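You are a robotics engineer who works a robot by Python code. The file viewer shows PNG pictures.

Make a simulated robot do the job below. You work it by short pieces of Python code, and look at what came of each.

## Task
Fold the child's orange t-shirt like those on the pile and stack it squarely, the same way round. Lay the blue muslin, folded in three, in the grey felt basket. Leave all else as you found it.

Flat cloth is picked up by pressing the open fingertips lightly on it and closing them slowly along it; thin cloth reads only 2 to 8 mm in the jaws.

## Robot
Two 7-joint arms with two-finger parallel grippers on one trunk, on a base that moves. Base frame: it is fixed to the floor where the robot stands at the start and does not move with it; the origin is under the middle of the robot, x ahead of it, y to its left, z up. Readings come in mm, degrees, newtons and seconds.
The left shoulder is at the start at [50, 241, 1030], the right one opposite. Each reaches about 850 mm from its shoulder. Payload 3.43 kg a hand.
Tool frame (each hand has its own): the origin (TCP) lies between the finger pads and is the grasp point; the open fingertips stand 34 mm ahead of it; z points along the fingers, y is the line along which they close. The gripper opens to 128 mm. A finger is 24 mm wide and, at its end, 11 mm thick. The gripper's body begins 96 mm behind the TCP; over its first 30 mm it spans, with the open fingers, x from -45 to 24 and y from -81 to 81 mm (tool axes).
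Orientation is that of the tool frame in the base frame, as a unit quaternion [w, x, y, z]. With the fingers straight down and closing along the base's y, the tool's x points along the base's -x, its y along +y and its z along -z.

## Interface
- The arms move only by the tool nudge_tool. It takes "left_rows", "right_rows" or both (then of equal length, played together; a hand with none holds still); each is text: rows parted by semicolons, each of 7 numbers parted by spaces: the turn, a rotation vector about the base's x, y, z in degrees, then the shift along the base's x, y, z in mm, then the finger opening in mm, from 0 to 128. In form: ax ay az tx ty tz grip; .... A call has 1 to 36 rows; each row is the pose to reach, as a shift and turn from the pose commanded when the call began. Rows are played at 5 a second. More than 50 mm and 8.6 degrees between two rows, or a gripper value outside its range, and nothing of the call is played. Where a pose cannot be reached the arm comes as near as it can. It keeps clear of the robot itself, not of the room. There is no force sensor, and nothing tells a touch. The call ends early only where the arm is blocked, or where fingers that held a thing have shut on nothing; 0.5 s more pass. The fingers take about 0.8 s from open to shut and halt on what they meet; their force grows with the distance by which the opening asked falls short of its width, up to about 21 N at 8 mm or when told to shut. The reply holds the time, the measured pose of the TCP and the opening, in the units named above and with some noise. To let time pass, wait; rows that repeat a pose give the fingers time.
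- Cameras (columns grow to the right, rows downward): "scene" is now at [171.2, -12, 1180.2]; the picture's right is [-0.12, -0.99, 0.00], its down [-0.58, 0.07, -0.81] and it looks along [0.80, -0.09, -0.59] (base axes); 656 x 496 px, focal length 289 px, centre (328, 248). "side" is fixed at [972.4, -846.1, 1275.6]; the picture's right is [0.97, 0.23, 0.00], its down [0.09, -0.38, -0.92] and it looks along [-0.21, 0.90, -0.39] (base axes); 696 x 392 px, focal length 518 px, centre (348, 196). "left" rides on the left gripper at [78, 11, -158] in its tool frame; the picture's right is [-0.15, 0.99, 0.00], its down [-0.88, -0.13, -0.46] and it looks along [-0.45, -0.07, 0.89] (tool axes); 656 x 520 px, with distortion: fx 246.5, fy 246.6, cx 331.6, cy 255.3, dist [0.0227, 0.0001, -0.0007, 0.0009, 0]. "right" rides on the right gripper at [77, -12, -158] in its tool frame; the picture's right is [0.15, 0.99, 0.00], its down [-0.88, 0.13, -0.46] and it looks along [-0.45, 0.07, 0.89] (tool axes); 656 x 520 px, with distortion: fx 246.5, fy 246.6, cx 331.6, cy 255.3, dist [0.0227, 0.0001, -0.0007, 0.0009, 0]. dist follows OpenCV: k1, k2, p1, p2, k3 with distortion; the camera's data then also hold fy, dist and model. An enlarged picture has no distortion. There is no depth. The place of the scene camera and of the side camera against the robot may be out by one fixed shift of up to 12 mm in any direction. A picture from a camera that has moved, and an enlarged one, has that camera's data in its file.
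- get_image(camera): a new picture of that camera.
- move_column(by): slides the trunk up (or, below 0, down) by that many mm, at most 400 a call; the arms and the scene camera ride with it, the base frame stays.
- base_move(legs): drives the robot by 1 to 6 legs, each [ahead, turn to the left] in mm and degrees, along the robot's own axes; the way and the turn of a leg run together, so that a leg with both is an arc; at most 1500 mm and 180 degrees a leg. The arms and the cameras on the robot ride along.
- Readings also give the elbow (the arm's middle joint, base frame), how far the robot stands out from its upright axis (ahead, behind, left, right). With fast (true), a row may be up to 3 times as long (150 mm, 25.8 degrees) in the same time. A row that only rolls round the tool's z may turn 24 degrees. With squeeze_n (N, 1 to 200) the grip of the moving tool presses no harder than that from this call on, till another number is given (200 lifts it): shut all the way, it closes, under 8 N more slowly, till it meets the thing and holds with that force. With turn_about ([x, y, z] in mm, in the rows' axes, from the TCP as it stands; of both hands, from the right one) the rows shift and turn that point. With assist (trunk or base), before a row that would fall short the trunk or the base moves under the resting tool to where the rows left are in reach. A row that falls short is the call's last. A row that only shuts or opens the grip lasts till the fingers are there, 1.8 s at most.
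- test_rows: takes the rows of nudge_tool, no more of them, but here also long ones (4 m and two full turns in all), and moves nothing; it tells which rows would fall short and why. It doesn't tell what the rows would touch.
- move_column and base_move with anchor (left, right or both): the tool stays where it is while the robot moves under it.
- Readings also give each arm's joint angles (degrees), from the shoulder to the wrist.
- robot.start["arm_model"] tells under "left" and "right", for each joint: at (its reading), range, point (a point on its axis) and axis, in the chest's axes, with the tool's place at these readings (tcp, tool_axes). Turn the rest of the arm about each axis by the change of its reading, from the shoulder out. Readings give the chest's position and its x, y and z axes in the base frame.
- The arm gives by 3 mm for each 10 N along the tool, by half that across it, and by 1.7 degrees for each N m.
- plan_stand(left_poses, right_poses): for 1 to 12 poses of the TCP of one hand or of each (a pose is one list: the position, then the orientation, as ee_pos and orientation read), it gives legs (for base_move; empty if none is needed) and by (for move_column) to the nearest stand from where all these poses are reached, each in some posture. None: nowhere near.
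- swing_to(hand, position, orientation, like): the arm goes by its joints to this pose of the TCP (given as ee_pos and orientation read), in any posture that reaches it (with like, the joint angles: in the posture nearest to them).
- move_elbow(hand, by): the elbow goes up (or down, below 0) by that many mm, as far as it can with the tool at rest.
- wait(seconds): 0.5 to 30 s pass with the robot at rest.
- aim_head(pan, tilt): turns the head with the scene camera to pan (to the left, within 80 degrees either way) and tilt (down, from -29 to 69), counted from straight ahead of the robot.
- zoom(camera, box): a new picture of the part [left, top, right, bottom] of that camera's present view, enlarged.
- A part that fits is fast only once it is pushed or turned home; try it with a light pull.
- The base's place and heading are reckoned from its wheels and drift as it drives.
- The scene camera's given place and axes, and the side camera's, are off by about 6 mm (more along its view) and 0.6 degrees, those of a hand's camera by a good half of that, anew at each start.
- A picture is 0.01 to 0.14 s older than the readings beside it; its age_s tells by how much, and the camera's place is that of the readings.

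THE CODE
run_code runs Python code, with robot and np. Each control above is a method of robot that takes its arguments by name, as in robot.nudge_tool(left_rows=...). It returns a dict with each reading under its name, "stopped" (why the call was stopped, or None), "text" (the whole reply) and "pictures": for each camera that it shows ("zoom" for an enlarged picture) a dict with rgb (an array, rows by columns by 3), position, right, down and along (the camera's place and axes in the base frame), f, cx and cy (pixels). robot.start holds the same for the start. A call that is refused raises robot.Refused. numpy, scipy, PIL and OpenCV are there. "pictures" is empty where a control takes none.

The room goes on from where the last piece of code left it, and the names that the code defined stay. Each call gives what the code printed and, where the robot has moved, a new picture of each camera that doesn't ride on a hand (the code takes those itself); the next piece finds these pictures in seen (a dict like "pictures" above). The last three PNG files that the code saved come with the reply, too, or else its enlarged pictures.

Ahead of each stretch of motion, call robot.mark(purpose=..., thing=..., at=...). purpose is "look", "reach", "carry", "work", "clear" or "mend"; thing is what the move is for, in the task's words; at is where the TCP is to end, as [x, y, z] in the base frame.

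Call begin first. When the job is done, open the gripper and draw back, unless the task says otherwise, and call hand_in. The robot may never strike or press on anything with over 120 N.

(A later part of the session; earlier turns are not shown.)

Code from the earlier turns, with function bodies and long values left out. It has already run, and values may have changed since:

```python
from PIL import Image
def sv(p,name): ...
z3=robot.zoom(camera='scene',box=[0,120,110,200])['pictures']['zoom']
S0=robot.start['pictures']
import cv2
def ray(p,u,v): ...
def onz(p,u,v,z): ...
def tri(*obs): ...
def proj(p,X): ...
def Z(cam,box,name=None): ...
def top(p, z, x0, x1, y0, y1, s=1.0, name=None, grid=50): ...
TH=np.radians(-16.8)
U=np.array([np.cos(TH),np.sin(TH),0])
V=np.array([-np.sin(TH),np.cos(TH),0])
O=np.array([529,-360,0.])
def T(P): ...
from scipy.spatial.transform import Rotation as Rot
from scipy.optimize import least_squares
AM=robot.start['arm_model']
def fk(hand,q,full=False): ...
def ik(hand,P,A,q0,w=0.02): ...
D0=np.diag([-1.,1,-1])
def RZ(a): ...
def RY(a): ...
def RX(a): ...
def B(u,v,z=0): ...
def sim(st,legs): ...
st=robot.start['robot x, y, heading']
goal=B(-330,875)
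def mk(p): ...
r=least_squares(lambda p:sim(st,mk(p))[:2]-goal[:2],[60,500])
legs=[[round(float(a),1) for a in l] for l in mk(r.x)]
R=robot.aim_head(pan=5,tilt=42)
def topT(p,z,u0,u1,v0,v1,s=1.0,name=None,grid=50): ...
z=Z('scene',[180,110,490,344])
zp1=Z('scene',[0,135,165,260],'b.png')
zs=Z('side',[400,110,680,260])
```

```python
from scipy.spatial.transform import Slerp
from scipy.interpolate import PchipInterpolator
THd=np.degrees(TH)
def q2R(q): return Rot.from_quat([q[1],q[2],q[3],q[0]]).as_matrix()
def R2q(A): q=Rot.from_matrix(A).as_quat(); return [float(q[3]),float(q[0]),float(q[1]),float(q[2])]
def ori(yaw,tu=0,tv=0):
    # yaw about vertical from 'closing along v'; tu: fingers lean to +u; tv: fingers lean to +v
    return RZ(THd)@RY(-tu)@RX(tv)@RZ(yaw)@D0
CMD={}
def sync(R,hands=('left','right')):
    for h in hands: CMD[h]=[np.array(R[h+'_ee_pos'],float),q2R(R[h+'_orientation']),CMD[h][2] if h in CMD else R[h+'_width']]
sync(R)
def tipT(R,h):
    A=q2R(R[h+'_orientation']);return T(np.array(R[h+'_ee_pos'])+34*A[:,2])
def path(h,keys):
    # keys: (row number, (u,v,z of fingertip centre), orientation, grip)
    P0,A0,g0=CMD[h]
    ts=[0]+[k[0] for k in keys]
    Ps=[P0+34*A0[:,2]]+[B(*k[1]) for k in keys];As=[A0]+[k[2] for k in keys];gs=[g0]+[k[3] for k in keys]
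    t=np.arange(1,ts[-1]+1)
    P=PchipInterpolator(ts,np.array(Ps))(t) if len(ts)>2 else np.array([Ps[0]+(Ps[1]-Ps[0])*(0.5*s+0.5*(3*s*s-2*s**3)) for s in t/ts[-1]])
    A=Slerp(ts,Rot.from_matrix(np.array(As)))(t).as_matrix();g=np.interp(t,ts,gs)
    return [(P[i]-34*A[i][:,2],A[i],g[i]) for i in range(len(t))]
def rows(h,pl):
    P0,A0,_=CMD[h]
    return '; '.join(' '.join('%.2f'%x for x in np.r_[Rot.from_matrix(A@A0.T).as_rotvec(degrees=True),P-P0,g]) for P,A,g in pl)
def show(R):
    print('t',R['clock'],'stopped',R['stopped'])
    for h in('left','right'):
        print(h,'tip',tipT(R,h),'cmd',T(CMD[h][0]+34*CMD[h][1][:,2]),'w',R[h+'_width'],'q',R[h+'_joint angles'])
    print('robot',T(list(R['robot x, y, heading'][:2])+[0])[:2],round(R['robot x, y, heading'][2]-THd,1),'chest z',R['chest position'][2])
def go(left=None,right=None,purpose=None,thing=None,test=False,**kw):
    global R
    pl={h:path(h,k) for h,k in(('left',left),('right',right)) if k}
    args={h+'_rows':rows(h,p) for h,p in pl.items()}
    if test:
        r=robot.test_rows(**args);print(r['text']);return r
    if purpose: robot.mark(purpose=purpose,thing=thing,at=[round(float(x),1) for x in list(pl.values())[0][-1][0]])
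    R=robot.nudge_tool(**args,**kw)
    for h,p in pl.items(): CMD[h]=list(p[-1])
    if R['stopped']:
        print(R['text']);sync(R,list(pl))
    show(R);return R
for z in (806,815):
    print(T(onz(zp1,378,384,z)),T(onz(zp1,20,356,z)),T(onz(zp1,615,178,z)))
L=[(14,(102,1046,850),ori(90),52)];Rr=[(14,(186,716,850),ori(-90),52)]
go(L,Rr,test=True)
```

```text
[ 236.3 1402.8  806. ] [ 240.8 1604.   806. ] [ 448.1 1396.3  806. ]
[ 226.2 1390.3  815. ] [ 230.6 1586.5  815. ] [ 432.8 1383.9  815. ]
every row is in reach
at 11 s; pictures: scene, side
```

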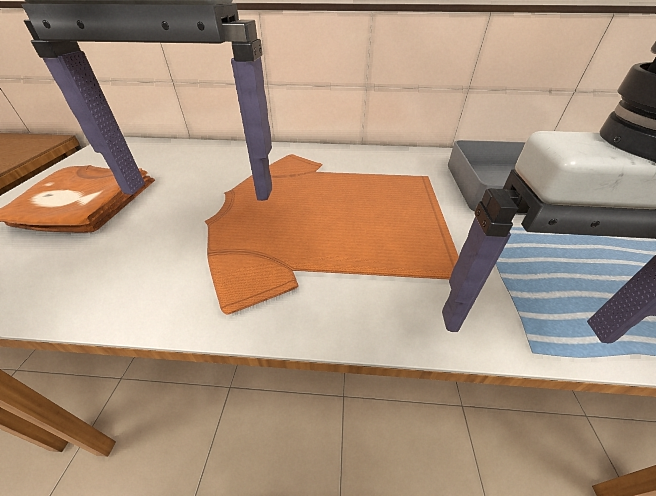

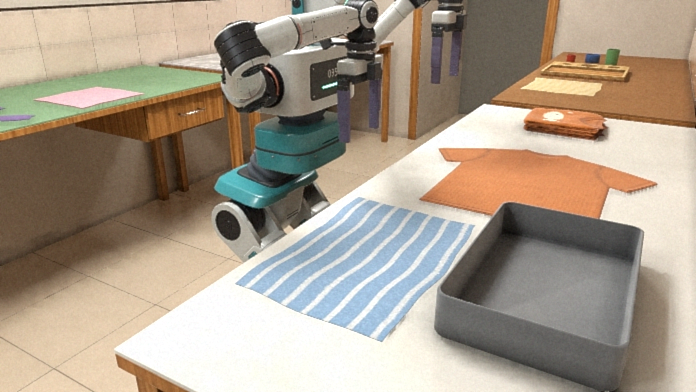

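```python
go(L,Rr,'reach','orange t-shirt')
def img(c,name=None):
    p=robot.get_image(camera=c)['pictures'][c]
    if name: sv(p,name)
    return p
pl=img('left','a.png');pr=img('right','b.png')
```

```text
t 13.9 stopped None
left tip [ 102.6 1046.   850.2] cmd [ 102. 1046.  850.] w 52.2 q [129.8, 31.4, -124.8, 103.3, -59.1, 73.5, -33.4]
right tip [185.4 715.6 850.2] cmd [186. 716. 850.] w 51.8 q [114.8, 30.5, -111.6, 82.6, -67.7, 84.9, -42.3]
robot [-338.   891.2] 0.2 chest z 1029.9
at 14 s; pictures: scene, side, a.png, b.png
```

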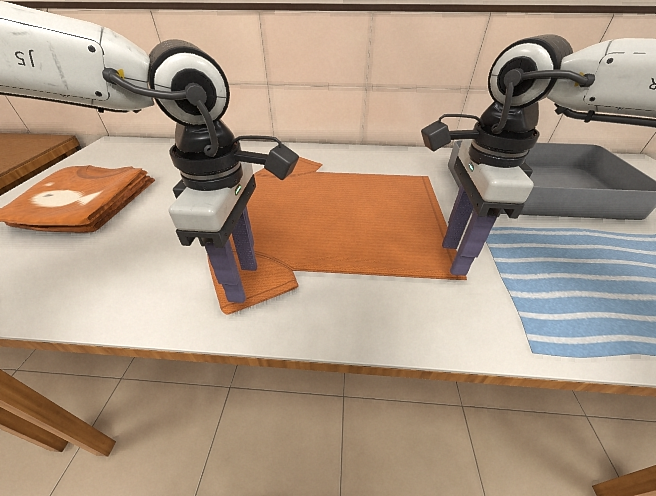

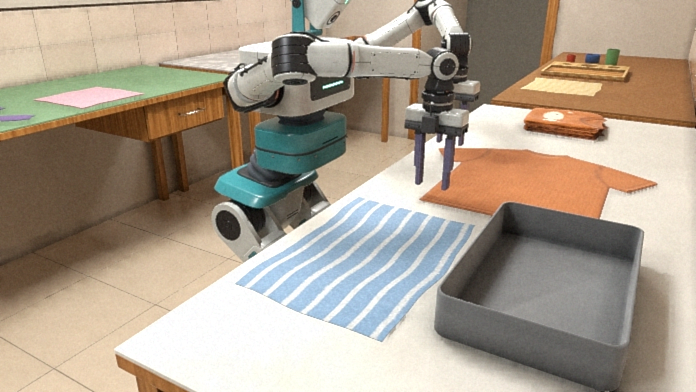

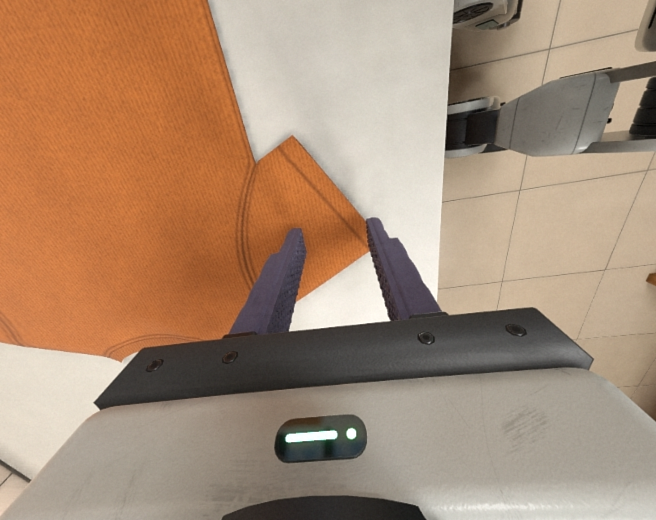

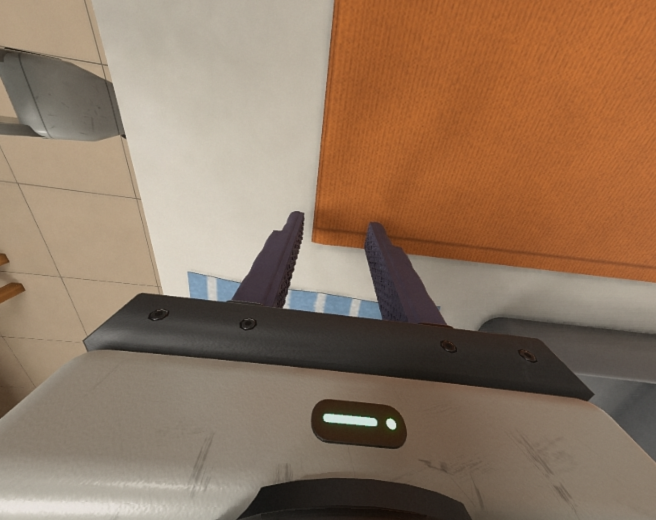

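```python
zL=Z('left',[220,110,420,270]);zR=Z('right',[270,170,410,280])
s1=Z('scene',[200,235,320,325]);s2=Z('scene',[410,220,510,296])
def mos(ims,name,cols=2):
    h=max(i.shape[0] for i in ims);w=max(i.shape[1] for i in ims)
    M=np.zeros((h*((len(ims)+cols-1)//cols),w*cols,3),'uint8')
    for k,i in enumerate(ims): M[(k//cols)*h:(k//cols)*h+i.shape[0],(k%cols)*w:(k%cols)*w+i.shape[1]]=i
    Image.fromarray(M).save(name);return w,h
def markpts(p,pts,col=(0,255,0)):
    im=np.ascontiguousarray(np.array(p['rgb']).astype('uint8'))
    for u,v in proj(p,pts): cv2.circle(im,(int(round(u-.5)),int(round(v-.5))),2,col,-1)
    return im
def tips(R,h):
    A=q2R(R[h+'_orientation']);P=np.array(R[h+'_ee_pos']);w=R[h+'_width']/2
    return [P+A@np.array([x,s*y,34]) for x in(-12,12) for s in(-1,1) for y in(w,w+11)]
print(mos([markpts(zL,tips(R,'left')),markpts(zR,tips(R,'right')),markpts(s1,tips(R,'left')),markpts(s2,tips(R,'right'))],'a.png'))
zp2=Z('scene',[0,140,160,260],'b.png')
```

```text
(656, 521)
at 14 s; pictures: a.png, b.png
```

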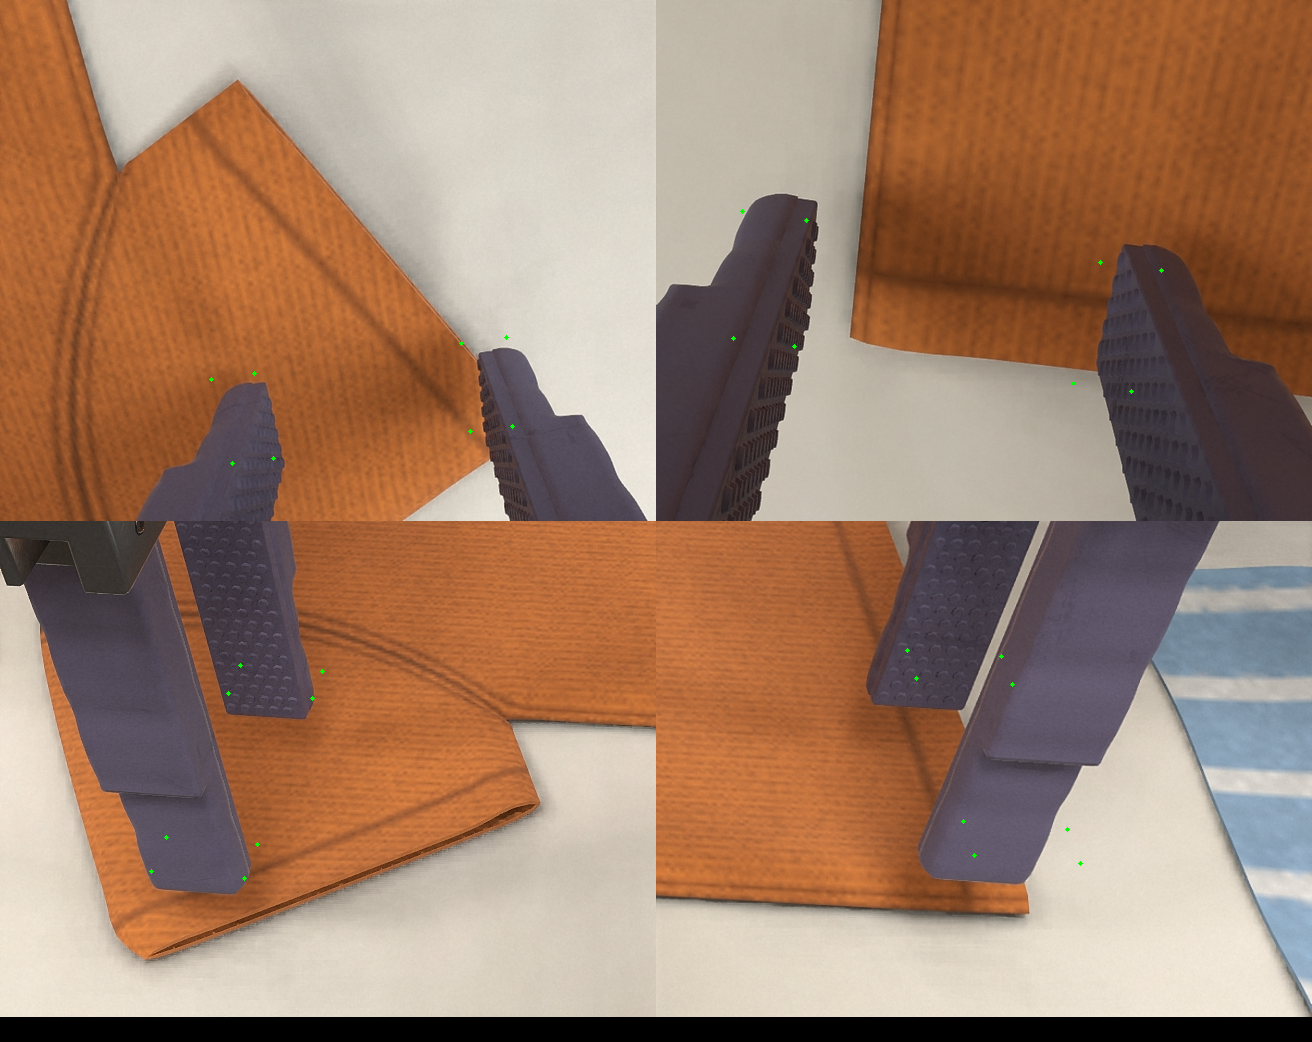

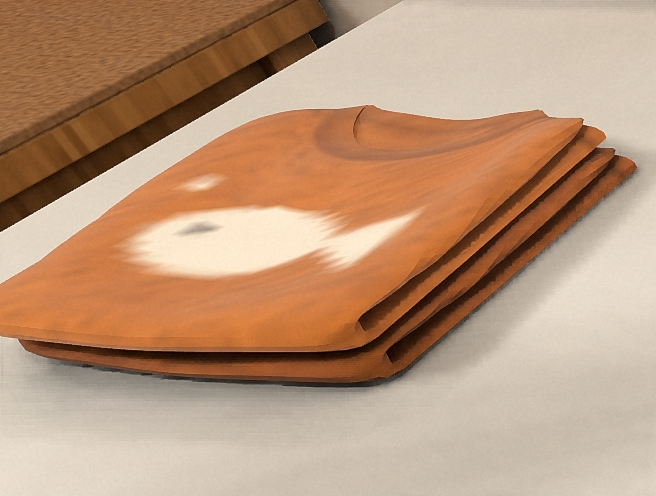

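```python
CAL={'scene':np.zeros(6),'left':np.zeros(6),'right':np.zeros(6),'side':np.zeros(6)}
def corr(p,c):
    if isinstance(c,str): c=CAL[c]
    M=np.array([p['right'],p['down'],p['along']]).T
    q=dict(p);q['position']=np.array(p['position'])+M@c[:3]
    M2=M@Rot.from_rotvec(np.radians(c[3:])).as_matrix()
    q['right'],q['down'],q['along']=M2.T
    return q
def toolpt(R,h,x,y,z=34): return np.array(R[h+'_ee_pos'])+q2R(R[h+'_orientation'])@np.array([x,y,z])
wl=R['left_width']/2;wr=R['right_width']/2
print(T(toolpt(R,'left',0,wl)),T(toolpt(R,'right',0,wr)))
KN=[('scene',s1,toolpt(R,'left',0,wl+9),(197,891-521)),('scene',s1,toolpt(R,'left',0,-wl),(267,715.5-521)),
    ('scene',s2,toolpt(R,'right',0,-wr-9),(977-656,881-521)),('scene',s2,toolpt(R,'right',0,wr),(918-656,706-521)),
    ('left',zL,toolpt(R,'left',12,-wl),(266,383)),('left',zL,toolpt(R,'left',12,wl),(478,352)),
    ('right',zR,toolpt(R,'right',12,-wr),(818-656,202)),('right',zR,toolpt(R,'right',12,wr),(1124-656,245))]
sc=img('scene')
PT={'under':[('left',zL,(238,80)),('scene',s1,(539,802-521))],
    'armpit':[('left',zL,(120,173)),('scene',s1,(511,720-521))],
    'hem':[('right',zR,(851-656,337)),('scene',s2,(1029-656,912-521))],
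    'mus':[('right',pr,(188.5,272)),('scene',sc,(532.5,354))]}
names=list(PT);X0=np.array([tri(*[(p,*uv) for c,p,uv in PT[n]])[0] for n in names]);print([T(x) for x in X0])
cams=['scene','left','right'];sig={'scene':[7,7,11,.5,.5,.5],'left':[3,3,4,.3,.3,.3],'right':[3,3,4,.3,.3,.3]}
def res(x):
    C={c:x[6*i:6*i+6] for i,c in enumerate(cams)};X=x[18:].reshape(-1,3);r=[]
    for c in cams: r+=list(C[c]/sig[c])
    for c,p,P,uv in KN: r+=list((proj(corr(p,C[c]),P)[0]-uv)/p['f']*280/0.6)
    for n,P in zip(names,X):
        for c,p,uv in PT[n]: r+=list((proj(corr(p,C[c]),P)[0]-uv)/p['f']*280/0.6)
    return np.array(r)
s=least_squares(res,np.r_[np.zeros(18),X0.ravel()])
print(s.x[:18].reshape(3,6).round(2));print({n:T(x) for n,x in zip(names,s.x[18:].reshape(-1,3))});print(s.fun.round(1))
cov=np.linalg.inv(s.jac.T@s.jac);print(np.sqrt(np.diag(cov))[18:].round(1))
for i,c in enumerate(cams): CAL[c]=s.x[6*i:6*i+6]
```

```text
[  76.5 1045.9  850.1] [211.3 715.5 850.2]
[array([122.7, 969.6, 820.2]), array([159.9, 986.1, 813.5]), array([169. , 694.2, 812.3]), array([ 43.3, 641.8, 813.7])]
[[  2.71  -6.1  -13.16   0.13   0.25   0.07]
 [ -2.98  -2.17   2.     0.11  -0.15   0.08]
 [ -2.47   1.82   5.96  -0.13  -0.12  -0.07]]
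{'under': array([124.7, 966.8, 826.4]), 'armpit': array([159.2, 983. , 823.4]), 'hem': array([166.6, 691.1, 822.3]), 'mus': array([ 43.1, 635. , 816.3])}
[ 0.4 -0.9 -1.2  0.3  0.5  0.1 -1.  -0.7  0.5  0.4 -0.5  0.3 -0.8  0.6
  1.5 -0.4 -0.4 -0.2  0.4 -0.8 -0.3  0.9  0.3 -0.9  1.   0.6  0.7 -0.2
 -0.6  0.4  0.7 -0.1 -0.8 -0.   0.   0.1  0.2 -0.  -0.2 -0.4 -1.1  0.1
 -0.   0.1 -0.2  0.  -0.   0.2 -0.2  0.1]
[0.8 0.7 2.2 1.4 0.7 2.9 0.6 1.  1.9 0.9 1.2 1.8]
at 14 s; pictures: none, as the robot has not moved
```

```python
ZT=815.5
zz=corr(z,'scene') if isinstance(z,dict) else None
shirt0=Z('scene',[180,110,490,344])
topT(corr(shirt0,'scene'),821,-30,670,600,1300,1.4,'a.png')
a_=topT(corr(pl,'left'),821,0,300,900,1220,2,None);b_=topT(corr(pr,'right'),821,0,300,600,920,2,None);mos([a_,b_],'b.png')
c=corr(zp2,'scene')
for nm,uv,zz in [('near R bot',(385,378),818),('near L bot',(30,352),822),('hem R',(635,167),820)]: print(nm,T(onz(c,*uv,zz)))
# pile top by the two head views
c0=corr(z3,'scene')
for nm,a1,a2 in [('collar L',(186,184),(368,105)),('collar R',(333,192),(541,110)),('hem R',(410,247),(635,167))]: 
    X,e=tri((c0,*a1),(c,*a2));print(nm,T(X),e)
topT(c,868,180,540,1330,1660,2.2,'c.png');
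```

```text
near R bot [ 235.6 1402.6  818. ]
near L bot [ 234.4 1587.   822. ]
hem R [ 444.1 1389.7  820. ]
collar L [ 502.7 1603.5  826.8] [3.7, 3.7]
collar R [ 496.5 1477.5  831.1] [2.7, 2.7]
hem R [ 474.4 1411.7  805.5] [3.0, 3.0]
at 14 s; pictures: a.png, b.png, c.png
```

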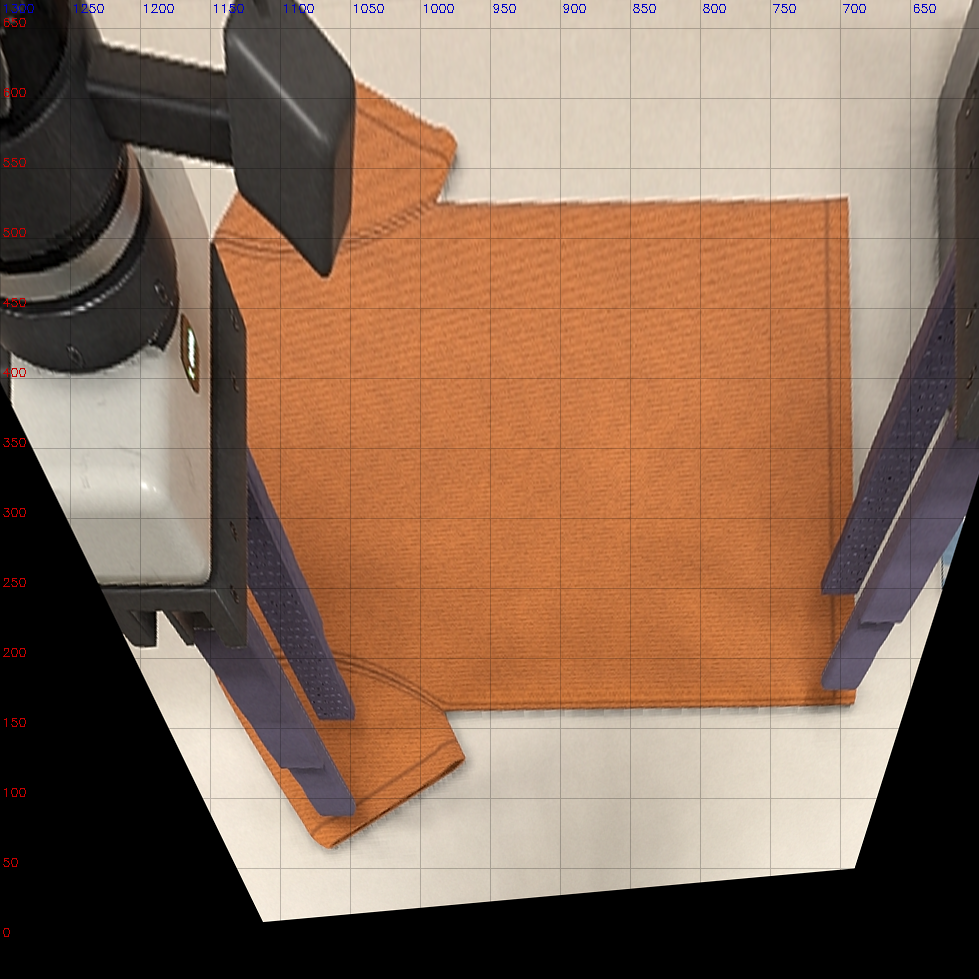

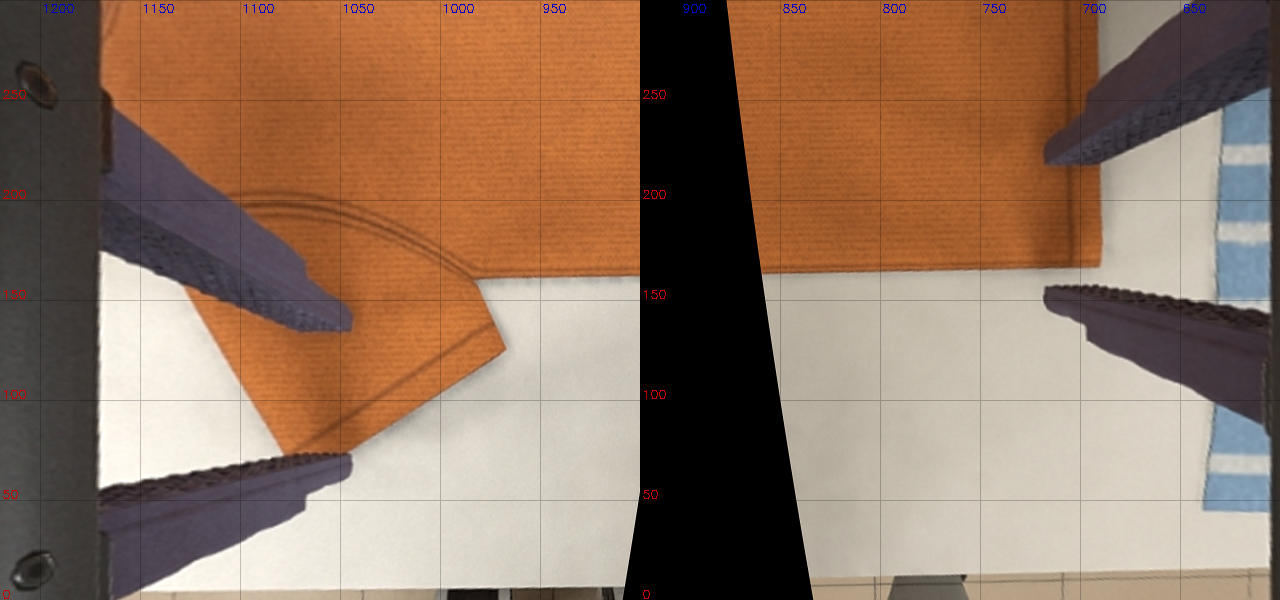

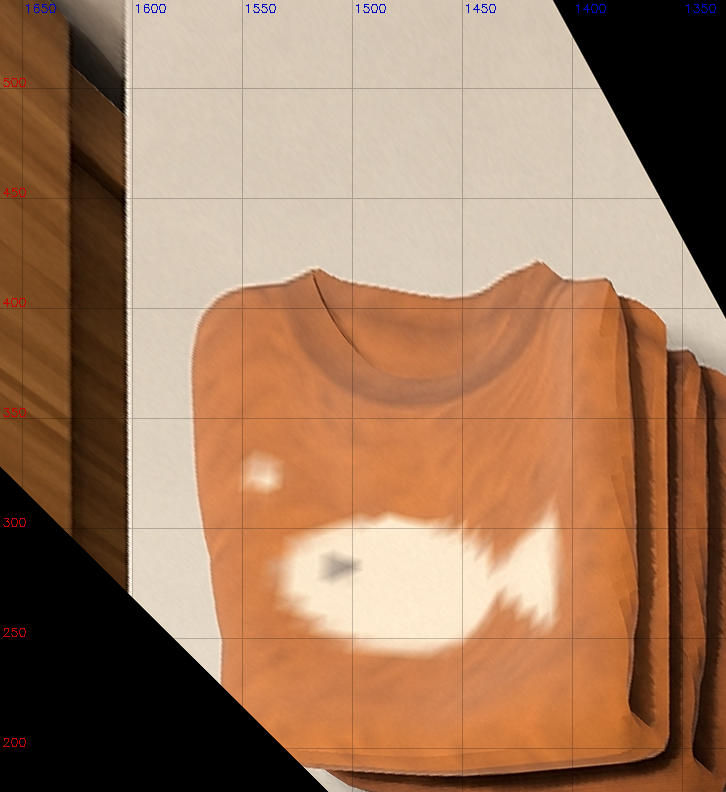

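```python
go([(4,(89,1048,824),ori(90),52),(6,(89,1048,818),ori(90),52)],[(4,(186,713,824),ori(-90),52),(6,(186,713,818),ori(-90),52)],'reach','orange t-shirt')
def sbox(P,w=100):
    u,v=proj(corr(img('scene'),'scene'),B(*P))[0];h=w*496/656
    u=min(max(u,w/2),656-w/2);v=min(max(v,h/2),496-h/2)
    return [int(u-w/2),int(v-h/2),int(u+w/2),int(v+h/2)]
def dbox(P,w=120):
    u,v=proj(S0['side'],B(*P)-np.array([0,0,12]))[0];h=w*392/696
    u=min(max(u,w/2),696-w/2);v=min(max(v,h/2),392-h/2)
    return [int(u-w/2),int(v-h/2),int(u+w/2),int(v+h/2)]
def look4(name='a.png',w=100):
    zl=Z('left',[255,160,415,287]);zr=Z('right',[255,160,415,287])
    a=Z('scene',sbox(tipT(R,'left'),w));b=Z('scene',sbox(tipT(R,'right'),w))
    mos([zl['rgb'],zr['rgb'],a['rgb'],b['rgb']],name)
look4();Z('side',dbox(tipT(R,'right')),'b.png');
```

```text
t 15.4 stopped None
left tip [  89.6 1047.6  822.3] cmd [  89. 1048.  818.] w 51.8 q [128.3, 32.6, -126.4, 108.2, -63.0, 69.3, -29.9]
right tip [186.3 712.9 822.1] cmd [186. 713. 818.] w 51.8 q [112.2, 31.3, -112.5, 84.4, -70.3, 81.6, -41.6]
robot [-338.1  891.2] 0.2 chest z 1030.1
at 15 s; pictures: scene, side, a.png, b.png
```

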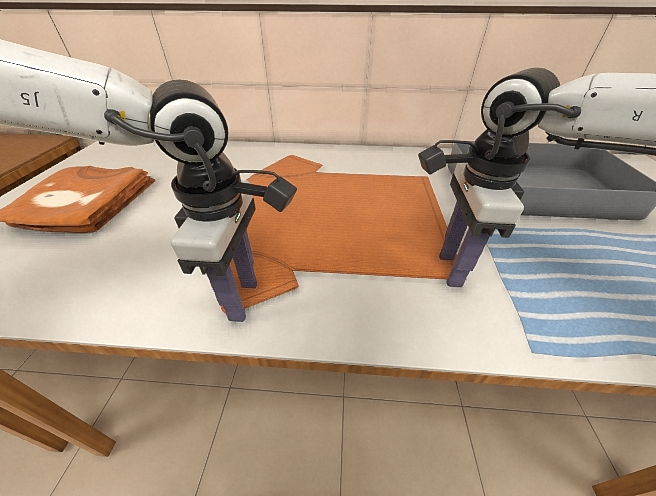

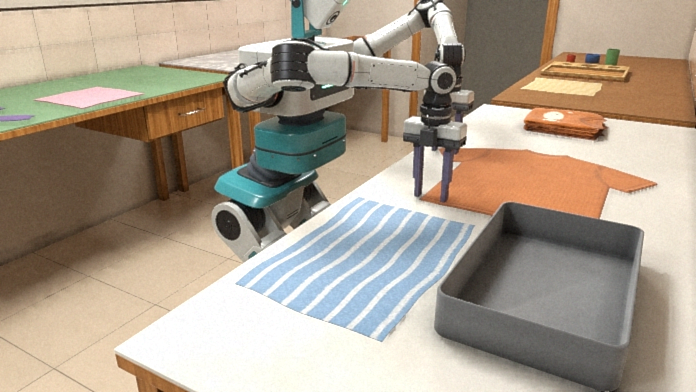

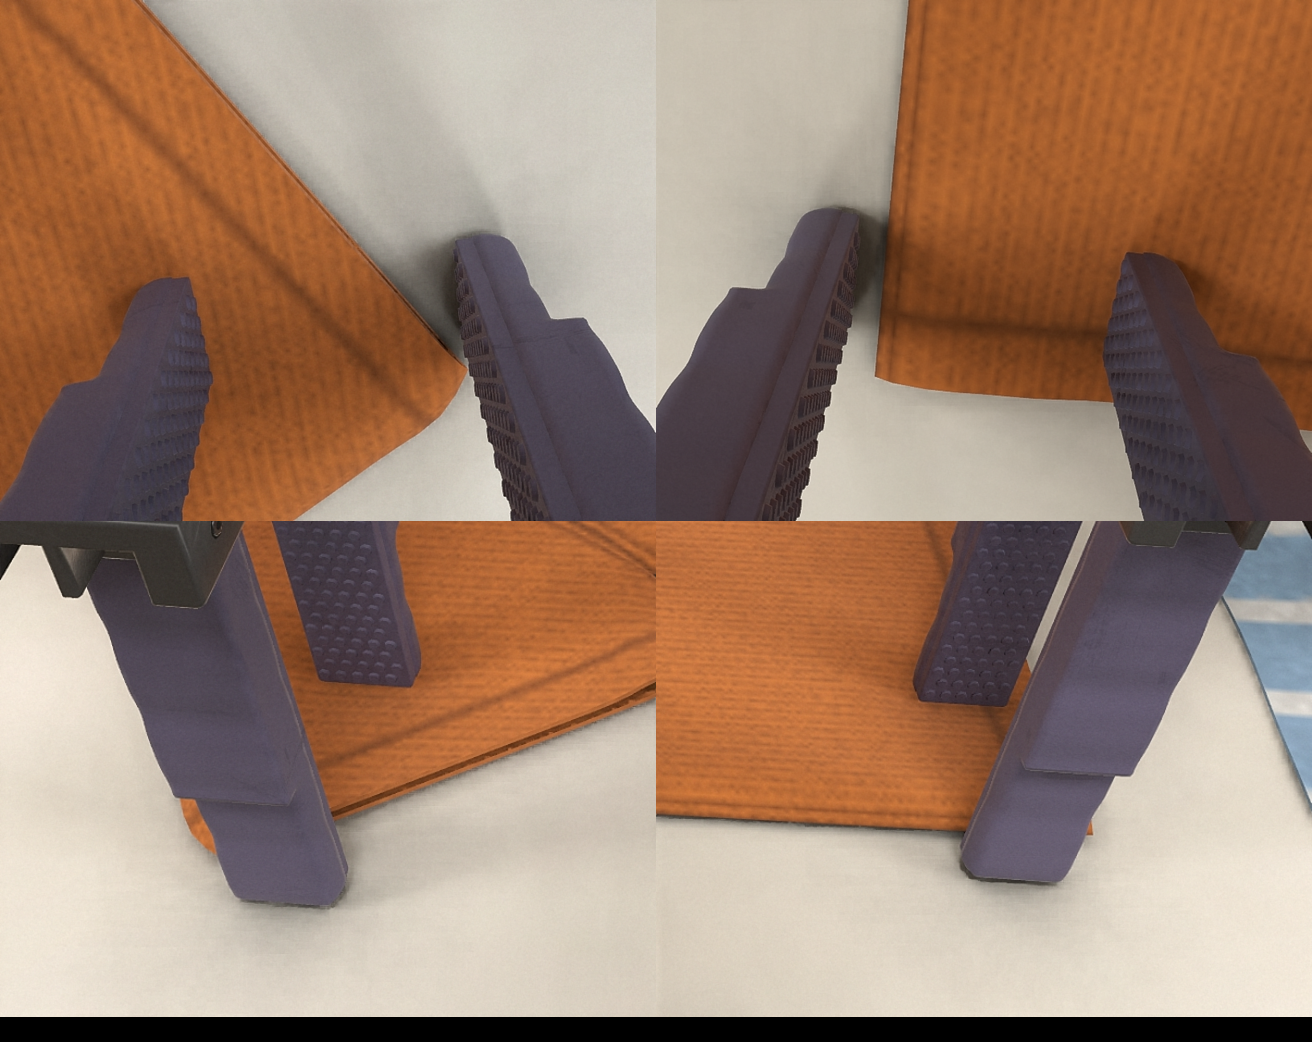

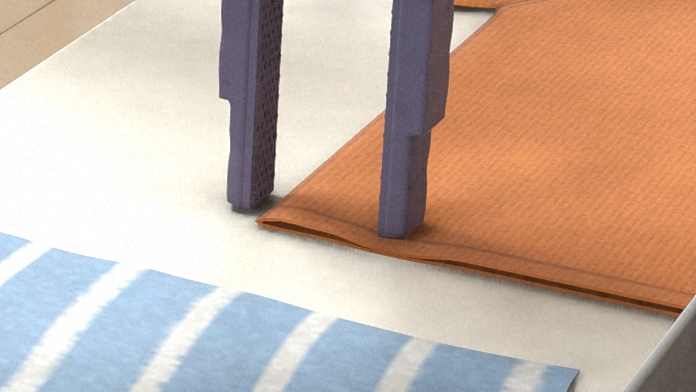

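```python
ZT=820
go([(1,(89,1048,819.5),ori(90),46),(8,(89,1048,819.5),ori(90),0),(9,(89,1048,819.5),ori(90),0)],[(1,(186,713,819.5),ori(-90),46),(8,(186,713,819.5),ori(-90),0),(9,(186,713,819.5),ori(-90),0)],'reach','orange t-shirt')
look4();Z('side',dbox(tipT(R,'right')),'b.png');
```

```text
t 19.2 stopped None
left tip [  90.4 1047.5  822.9] cmd [  89.  1048.   819.5] w 3.5 q [128.1, 33.0, -126.1, 107.9, -62.6, 69.6, -30.8]
right tip [186.6 712.7 822.5] cmd [186.  713.  819.5] w 4.2 q [112.3, 31.1, -112.5, 84.1, -70.2, 82.0, -41.5]
robot [-338.   891.2] 0.2 chest z 1029.8
at 19 s; pictures: scene, side, a.png, b.png
```

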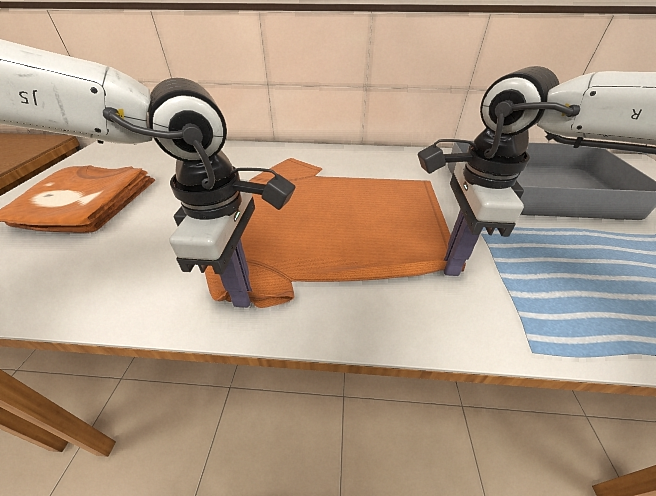

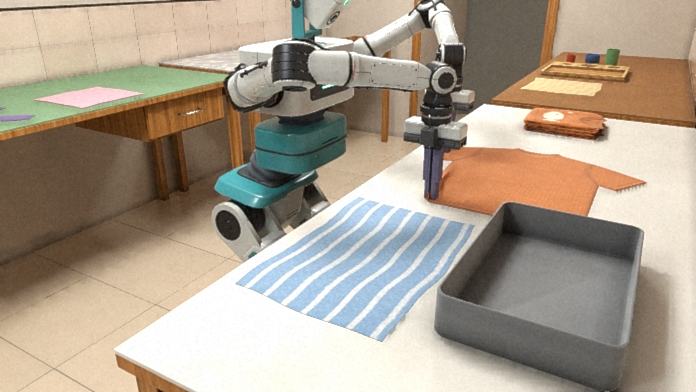

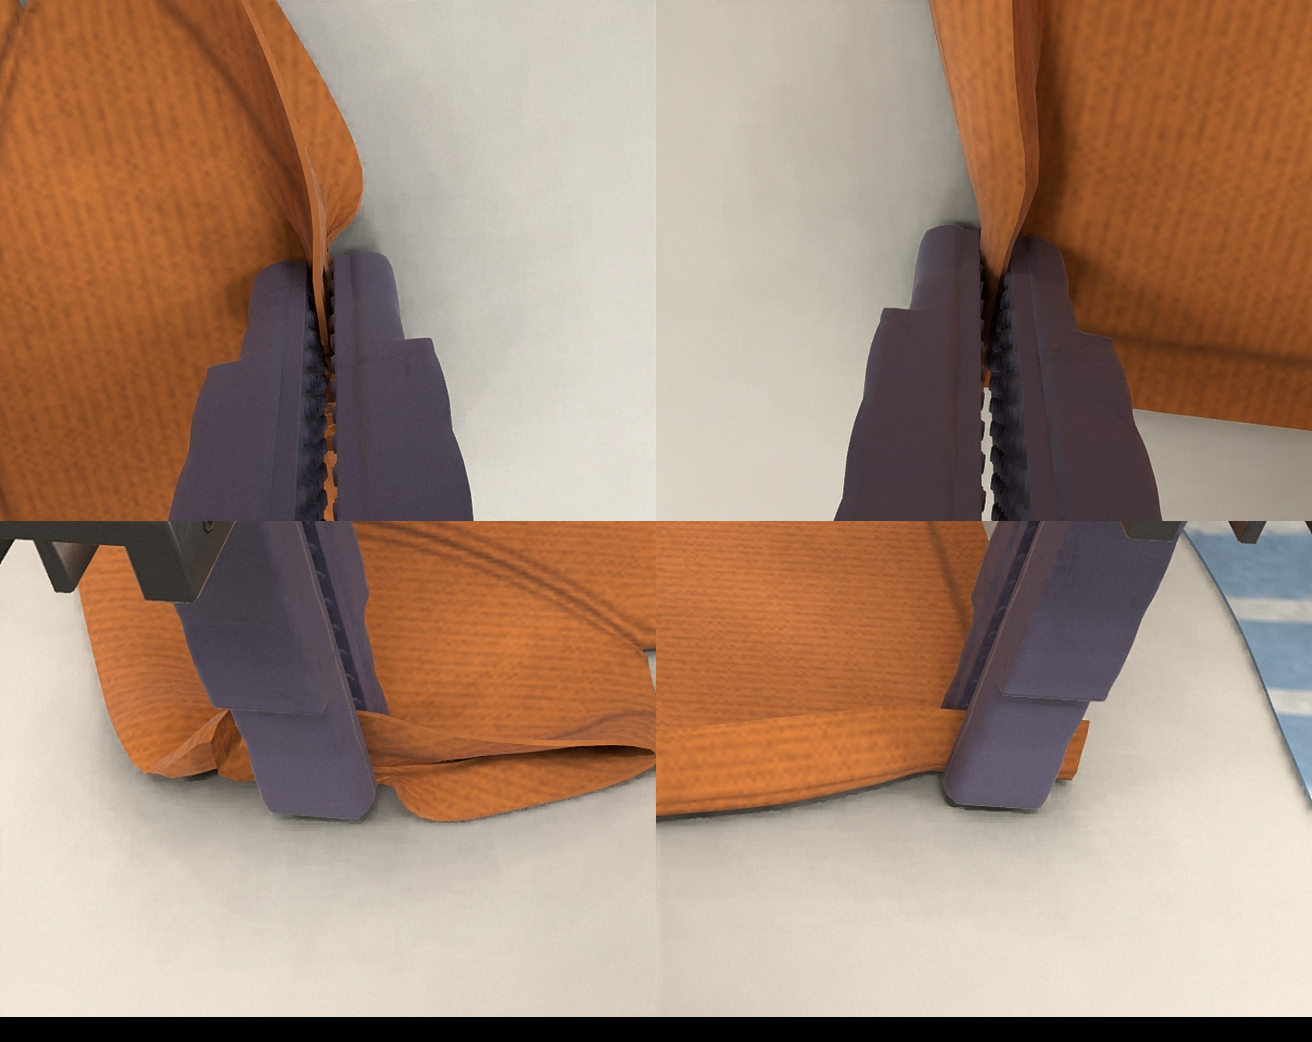

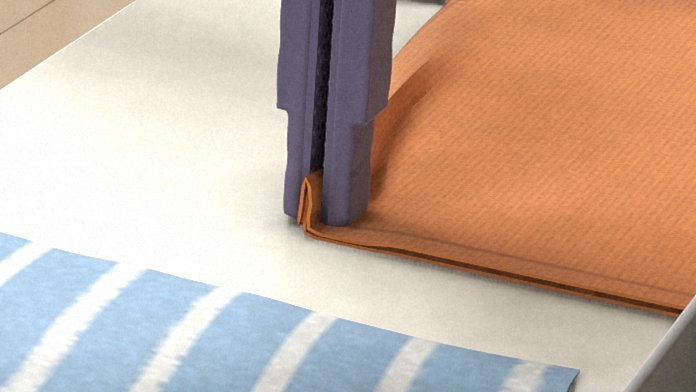

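```python
go([(2,(82,1048,830),ori(90),0),(8,(0,1048,836),ori(90),0)],[(2,(179,713,828),ori(-90),0),(8,(97,713,830),ori(-90),0)],'work','orange t-shirt')
def shirtview(name='a.png',z=825,box=[150,120,520,400],rng=(-50,600,600,1300)):
    p=corr(Z('scene',box),'scene');return topT(p,z,*rng,1.4,name)
shirtview()
zs=Z('side',[370,110,680,260],'b.png')
```

```text
t 21.3 stopped None
left tip [7.000e-01 1.048e+03 8.356e+02] cmd [  -0. 1048.  836.] w 3.5 q [137.1, 38.5, -125.8, 126.6, -61.4, 68.5, -19.5]
right tip [ 97.6 712.7 829.9] cmd [ 97. 713. 830.] w 4.2 q [119.1, 40.0, -113.4, 107.0, -69.9, 80.7, -28.7]
robot [-338.   891.2] 0.2 chest z 1028.8
at 21 s; pictures: scene, side, a.png, b.png
```

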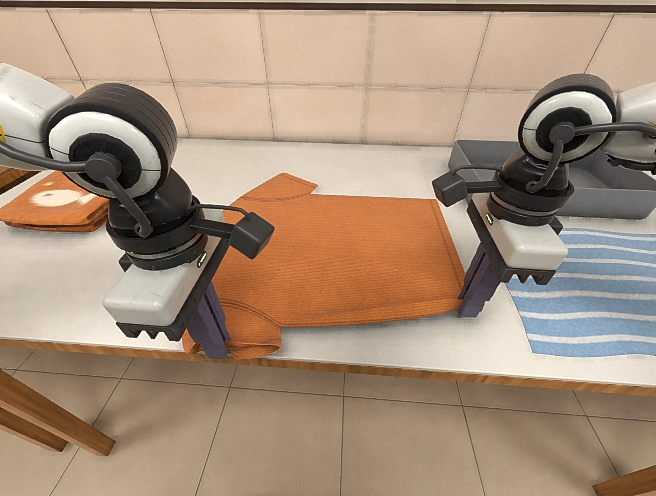

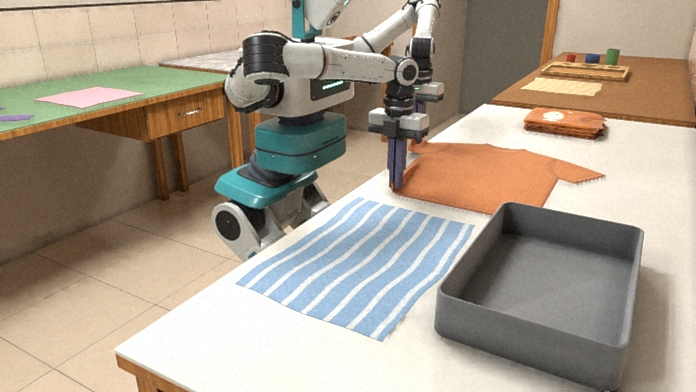

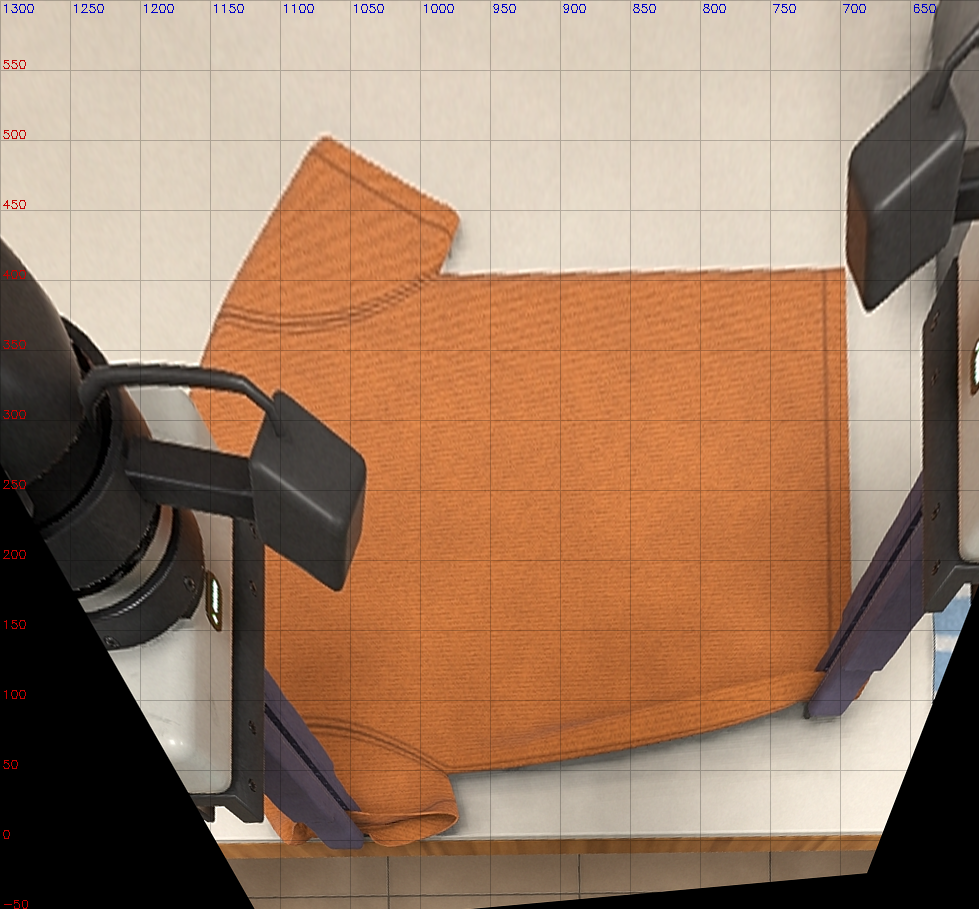

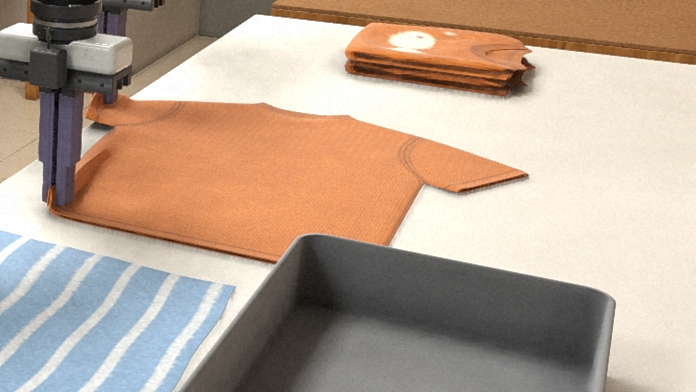

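```python
ZK={'under':827,'armpit':825,'hem':824.5,'mus':821.5}
def res2(x):
    X=x[18:].reshape(-1,3)
    return np.r_[res(x),[(X[i,2]-ZK[n])/(1.0 if n!='under' else 2) for i,n in enumerate(names)]]
s=least_squares(res2,s.x)
for i,c in enumerate(cams): CAL[c]=s.x[6*i:6*i+6]
print(s.x[:18].reshape(3,6).round(2),{n:T(x) for n,x in zip(names,s.x[18:].reshape(-1,3))})
def TP(p,c,u,v,z): return T(onz(corr(p,c),u,v,z))
print('far hem before',TP(sc,'scene',429,176,825),'far armpit',TP(sc,'scene',319,172,825))
sn=img('scene');print('now',TP(sn,'scene',437,199,825),TP(sn,'scene',311,194,825))
def arc(u0,u1,v0,v1,z0,z1,h,yaw,t0,t1,n=14,g=0):
    K=[]
    for i in range(1,n+1):
        s=i/n;s=0.6*s+0.4*(3*s*s-2*s**3);a=np.pi*s;f=(1-np.cos(a))/2
        K.append((i,(u0+(u1-u0)*f,v0+(v1-v0)*f,z0+(z1-z0)*f+h*np.sin(a)),ori(yaw,t0+(t1-t0)*s),g))
    return K
L=arc(0,252,1048,1048,836,846,95,90,0,0,16);Rr=arc(97,160,713,713,830,841,28,-90,0,-20,16)
go(L,Rr,test=True)
```

```text
[[  3.74  -7.34 -13.13   0.02   0.12  -0.05]
 [ -2.98  -2.18   1.98   0.11  -0.15   0.11]
 [ -1.86   2.04   3.37  -0.18  -0.34  -0.04]] {'under': array([124.6, 966.8, 826.9]), 'armpit': array([158.7, 982.8, 824.8]), 'hem': array([166.2, 691.7, 824.4]), 'mus': array([ 42.9, 636.6, 820.3])}
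far hem before [522.1 695.5 825. ] far armpit [516.4 979.3 825. ]
now [410.3 696.3 825. ] [404.1 984.9 825. ]
every row is in reach
at 21 s; pictures: scene, side
```

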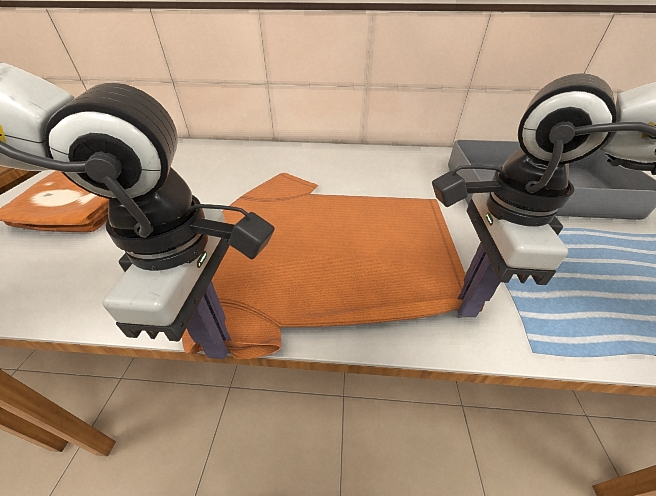

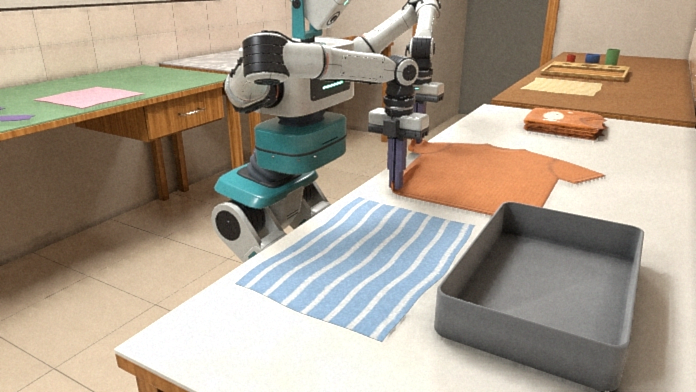

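```python
L=arc(0,242,1048,1052,836,846,92,90,0,0,16);Rr=arc(97,160,713,714,830,841,27,-90,0,-20,16)
go(L,Rr,'work','orange t-shirt')
shirtview()
zs=Z('side',[370,110,680,260],'b.png');look4('c.png',130)
```

```text
t 25.0 stopped None
left tip [ 241.5 1051.6  845.8] cmd [ 242. 1052.  846.] w 3.5 q [115.3, 17.6, -122.5, 62.1, -57.0, 81.8, -55.5]
right tip [159.5 714.2 841.3] cmd [160. 714. 841.] w 3.8 q [107.6, 21.7, -111.1, 61.7, -57.1, 101.5, -52.5]
robot [-338.   891.2] 0.2 chest z 1028.9
at 25 s; pictures: scene, side, a.png, b.png, c.png
```

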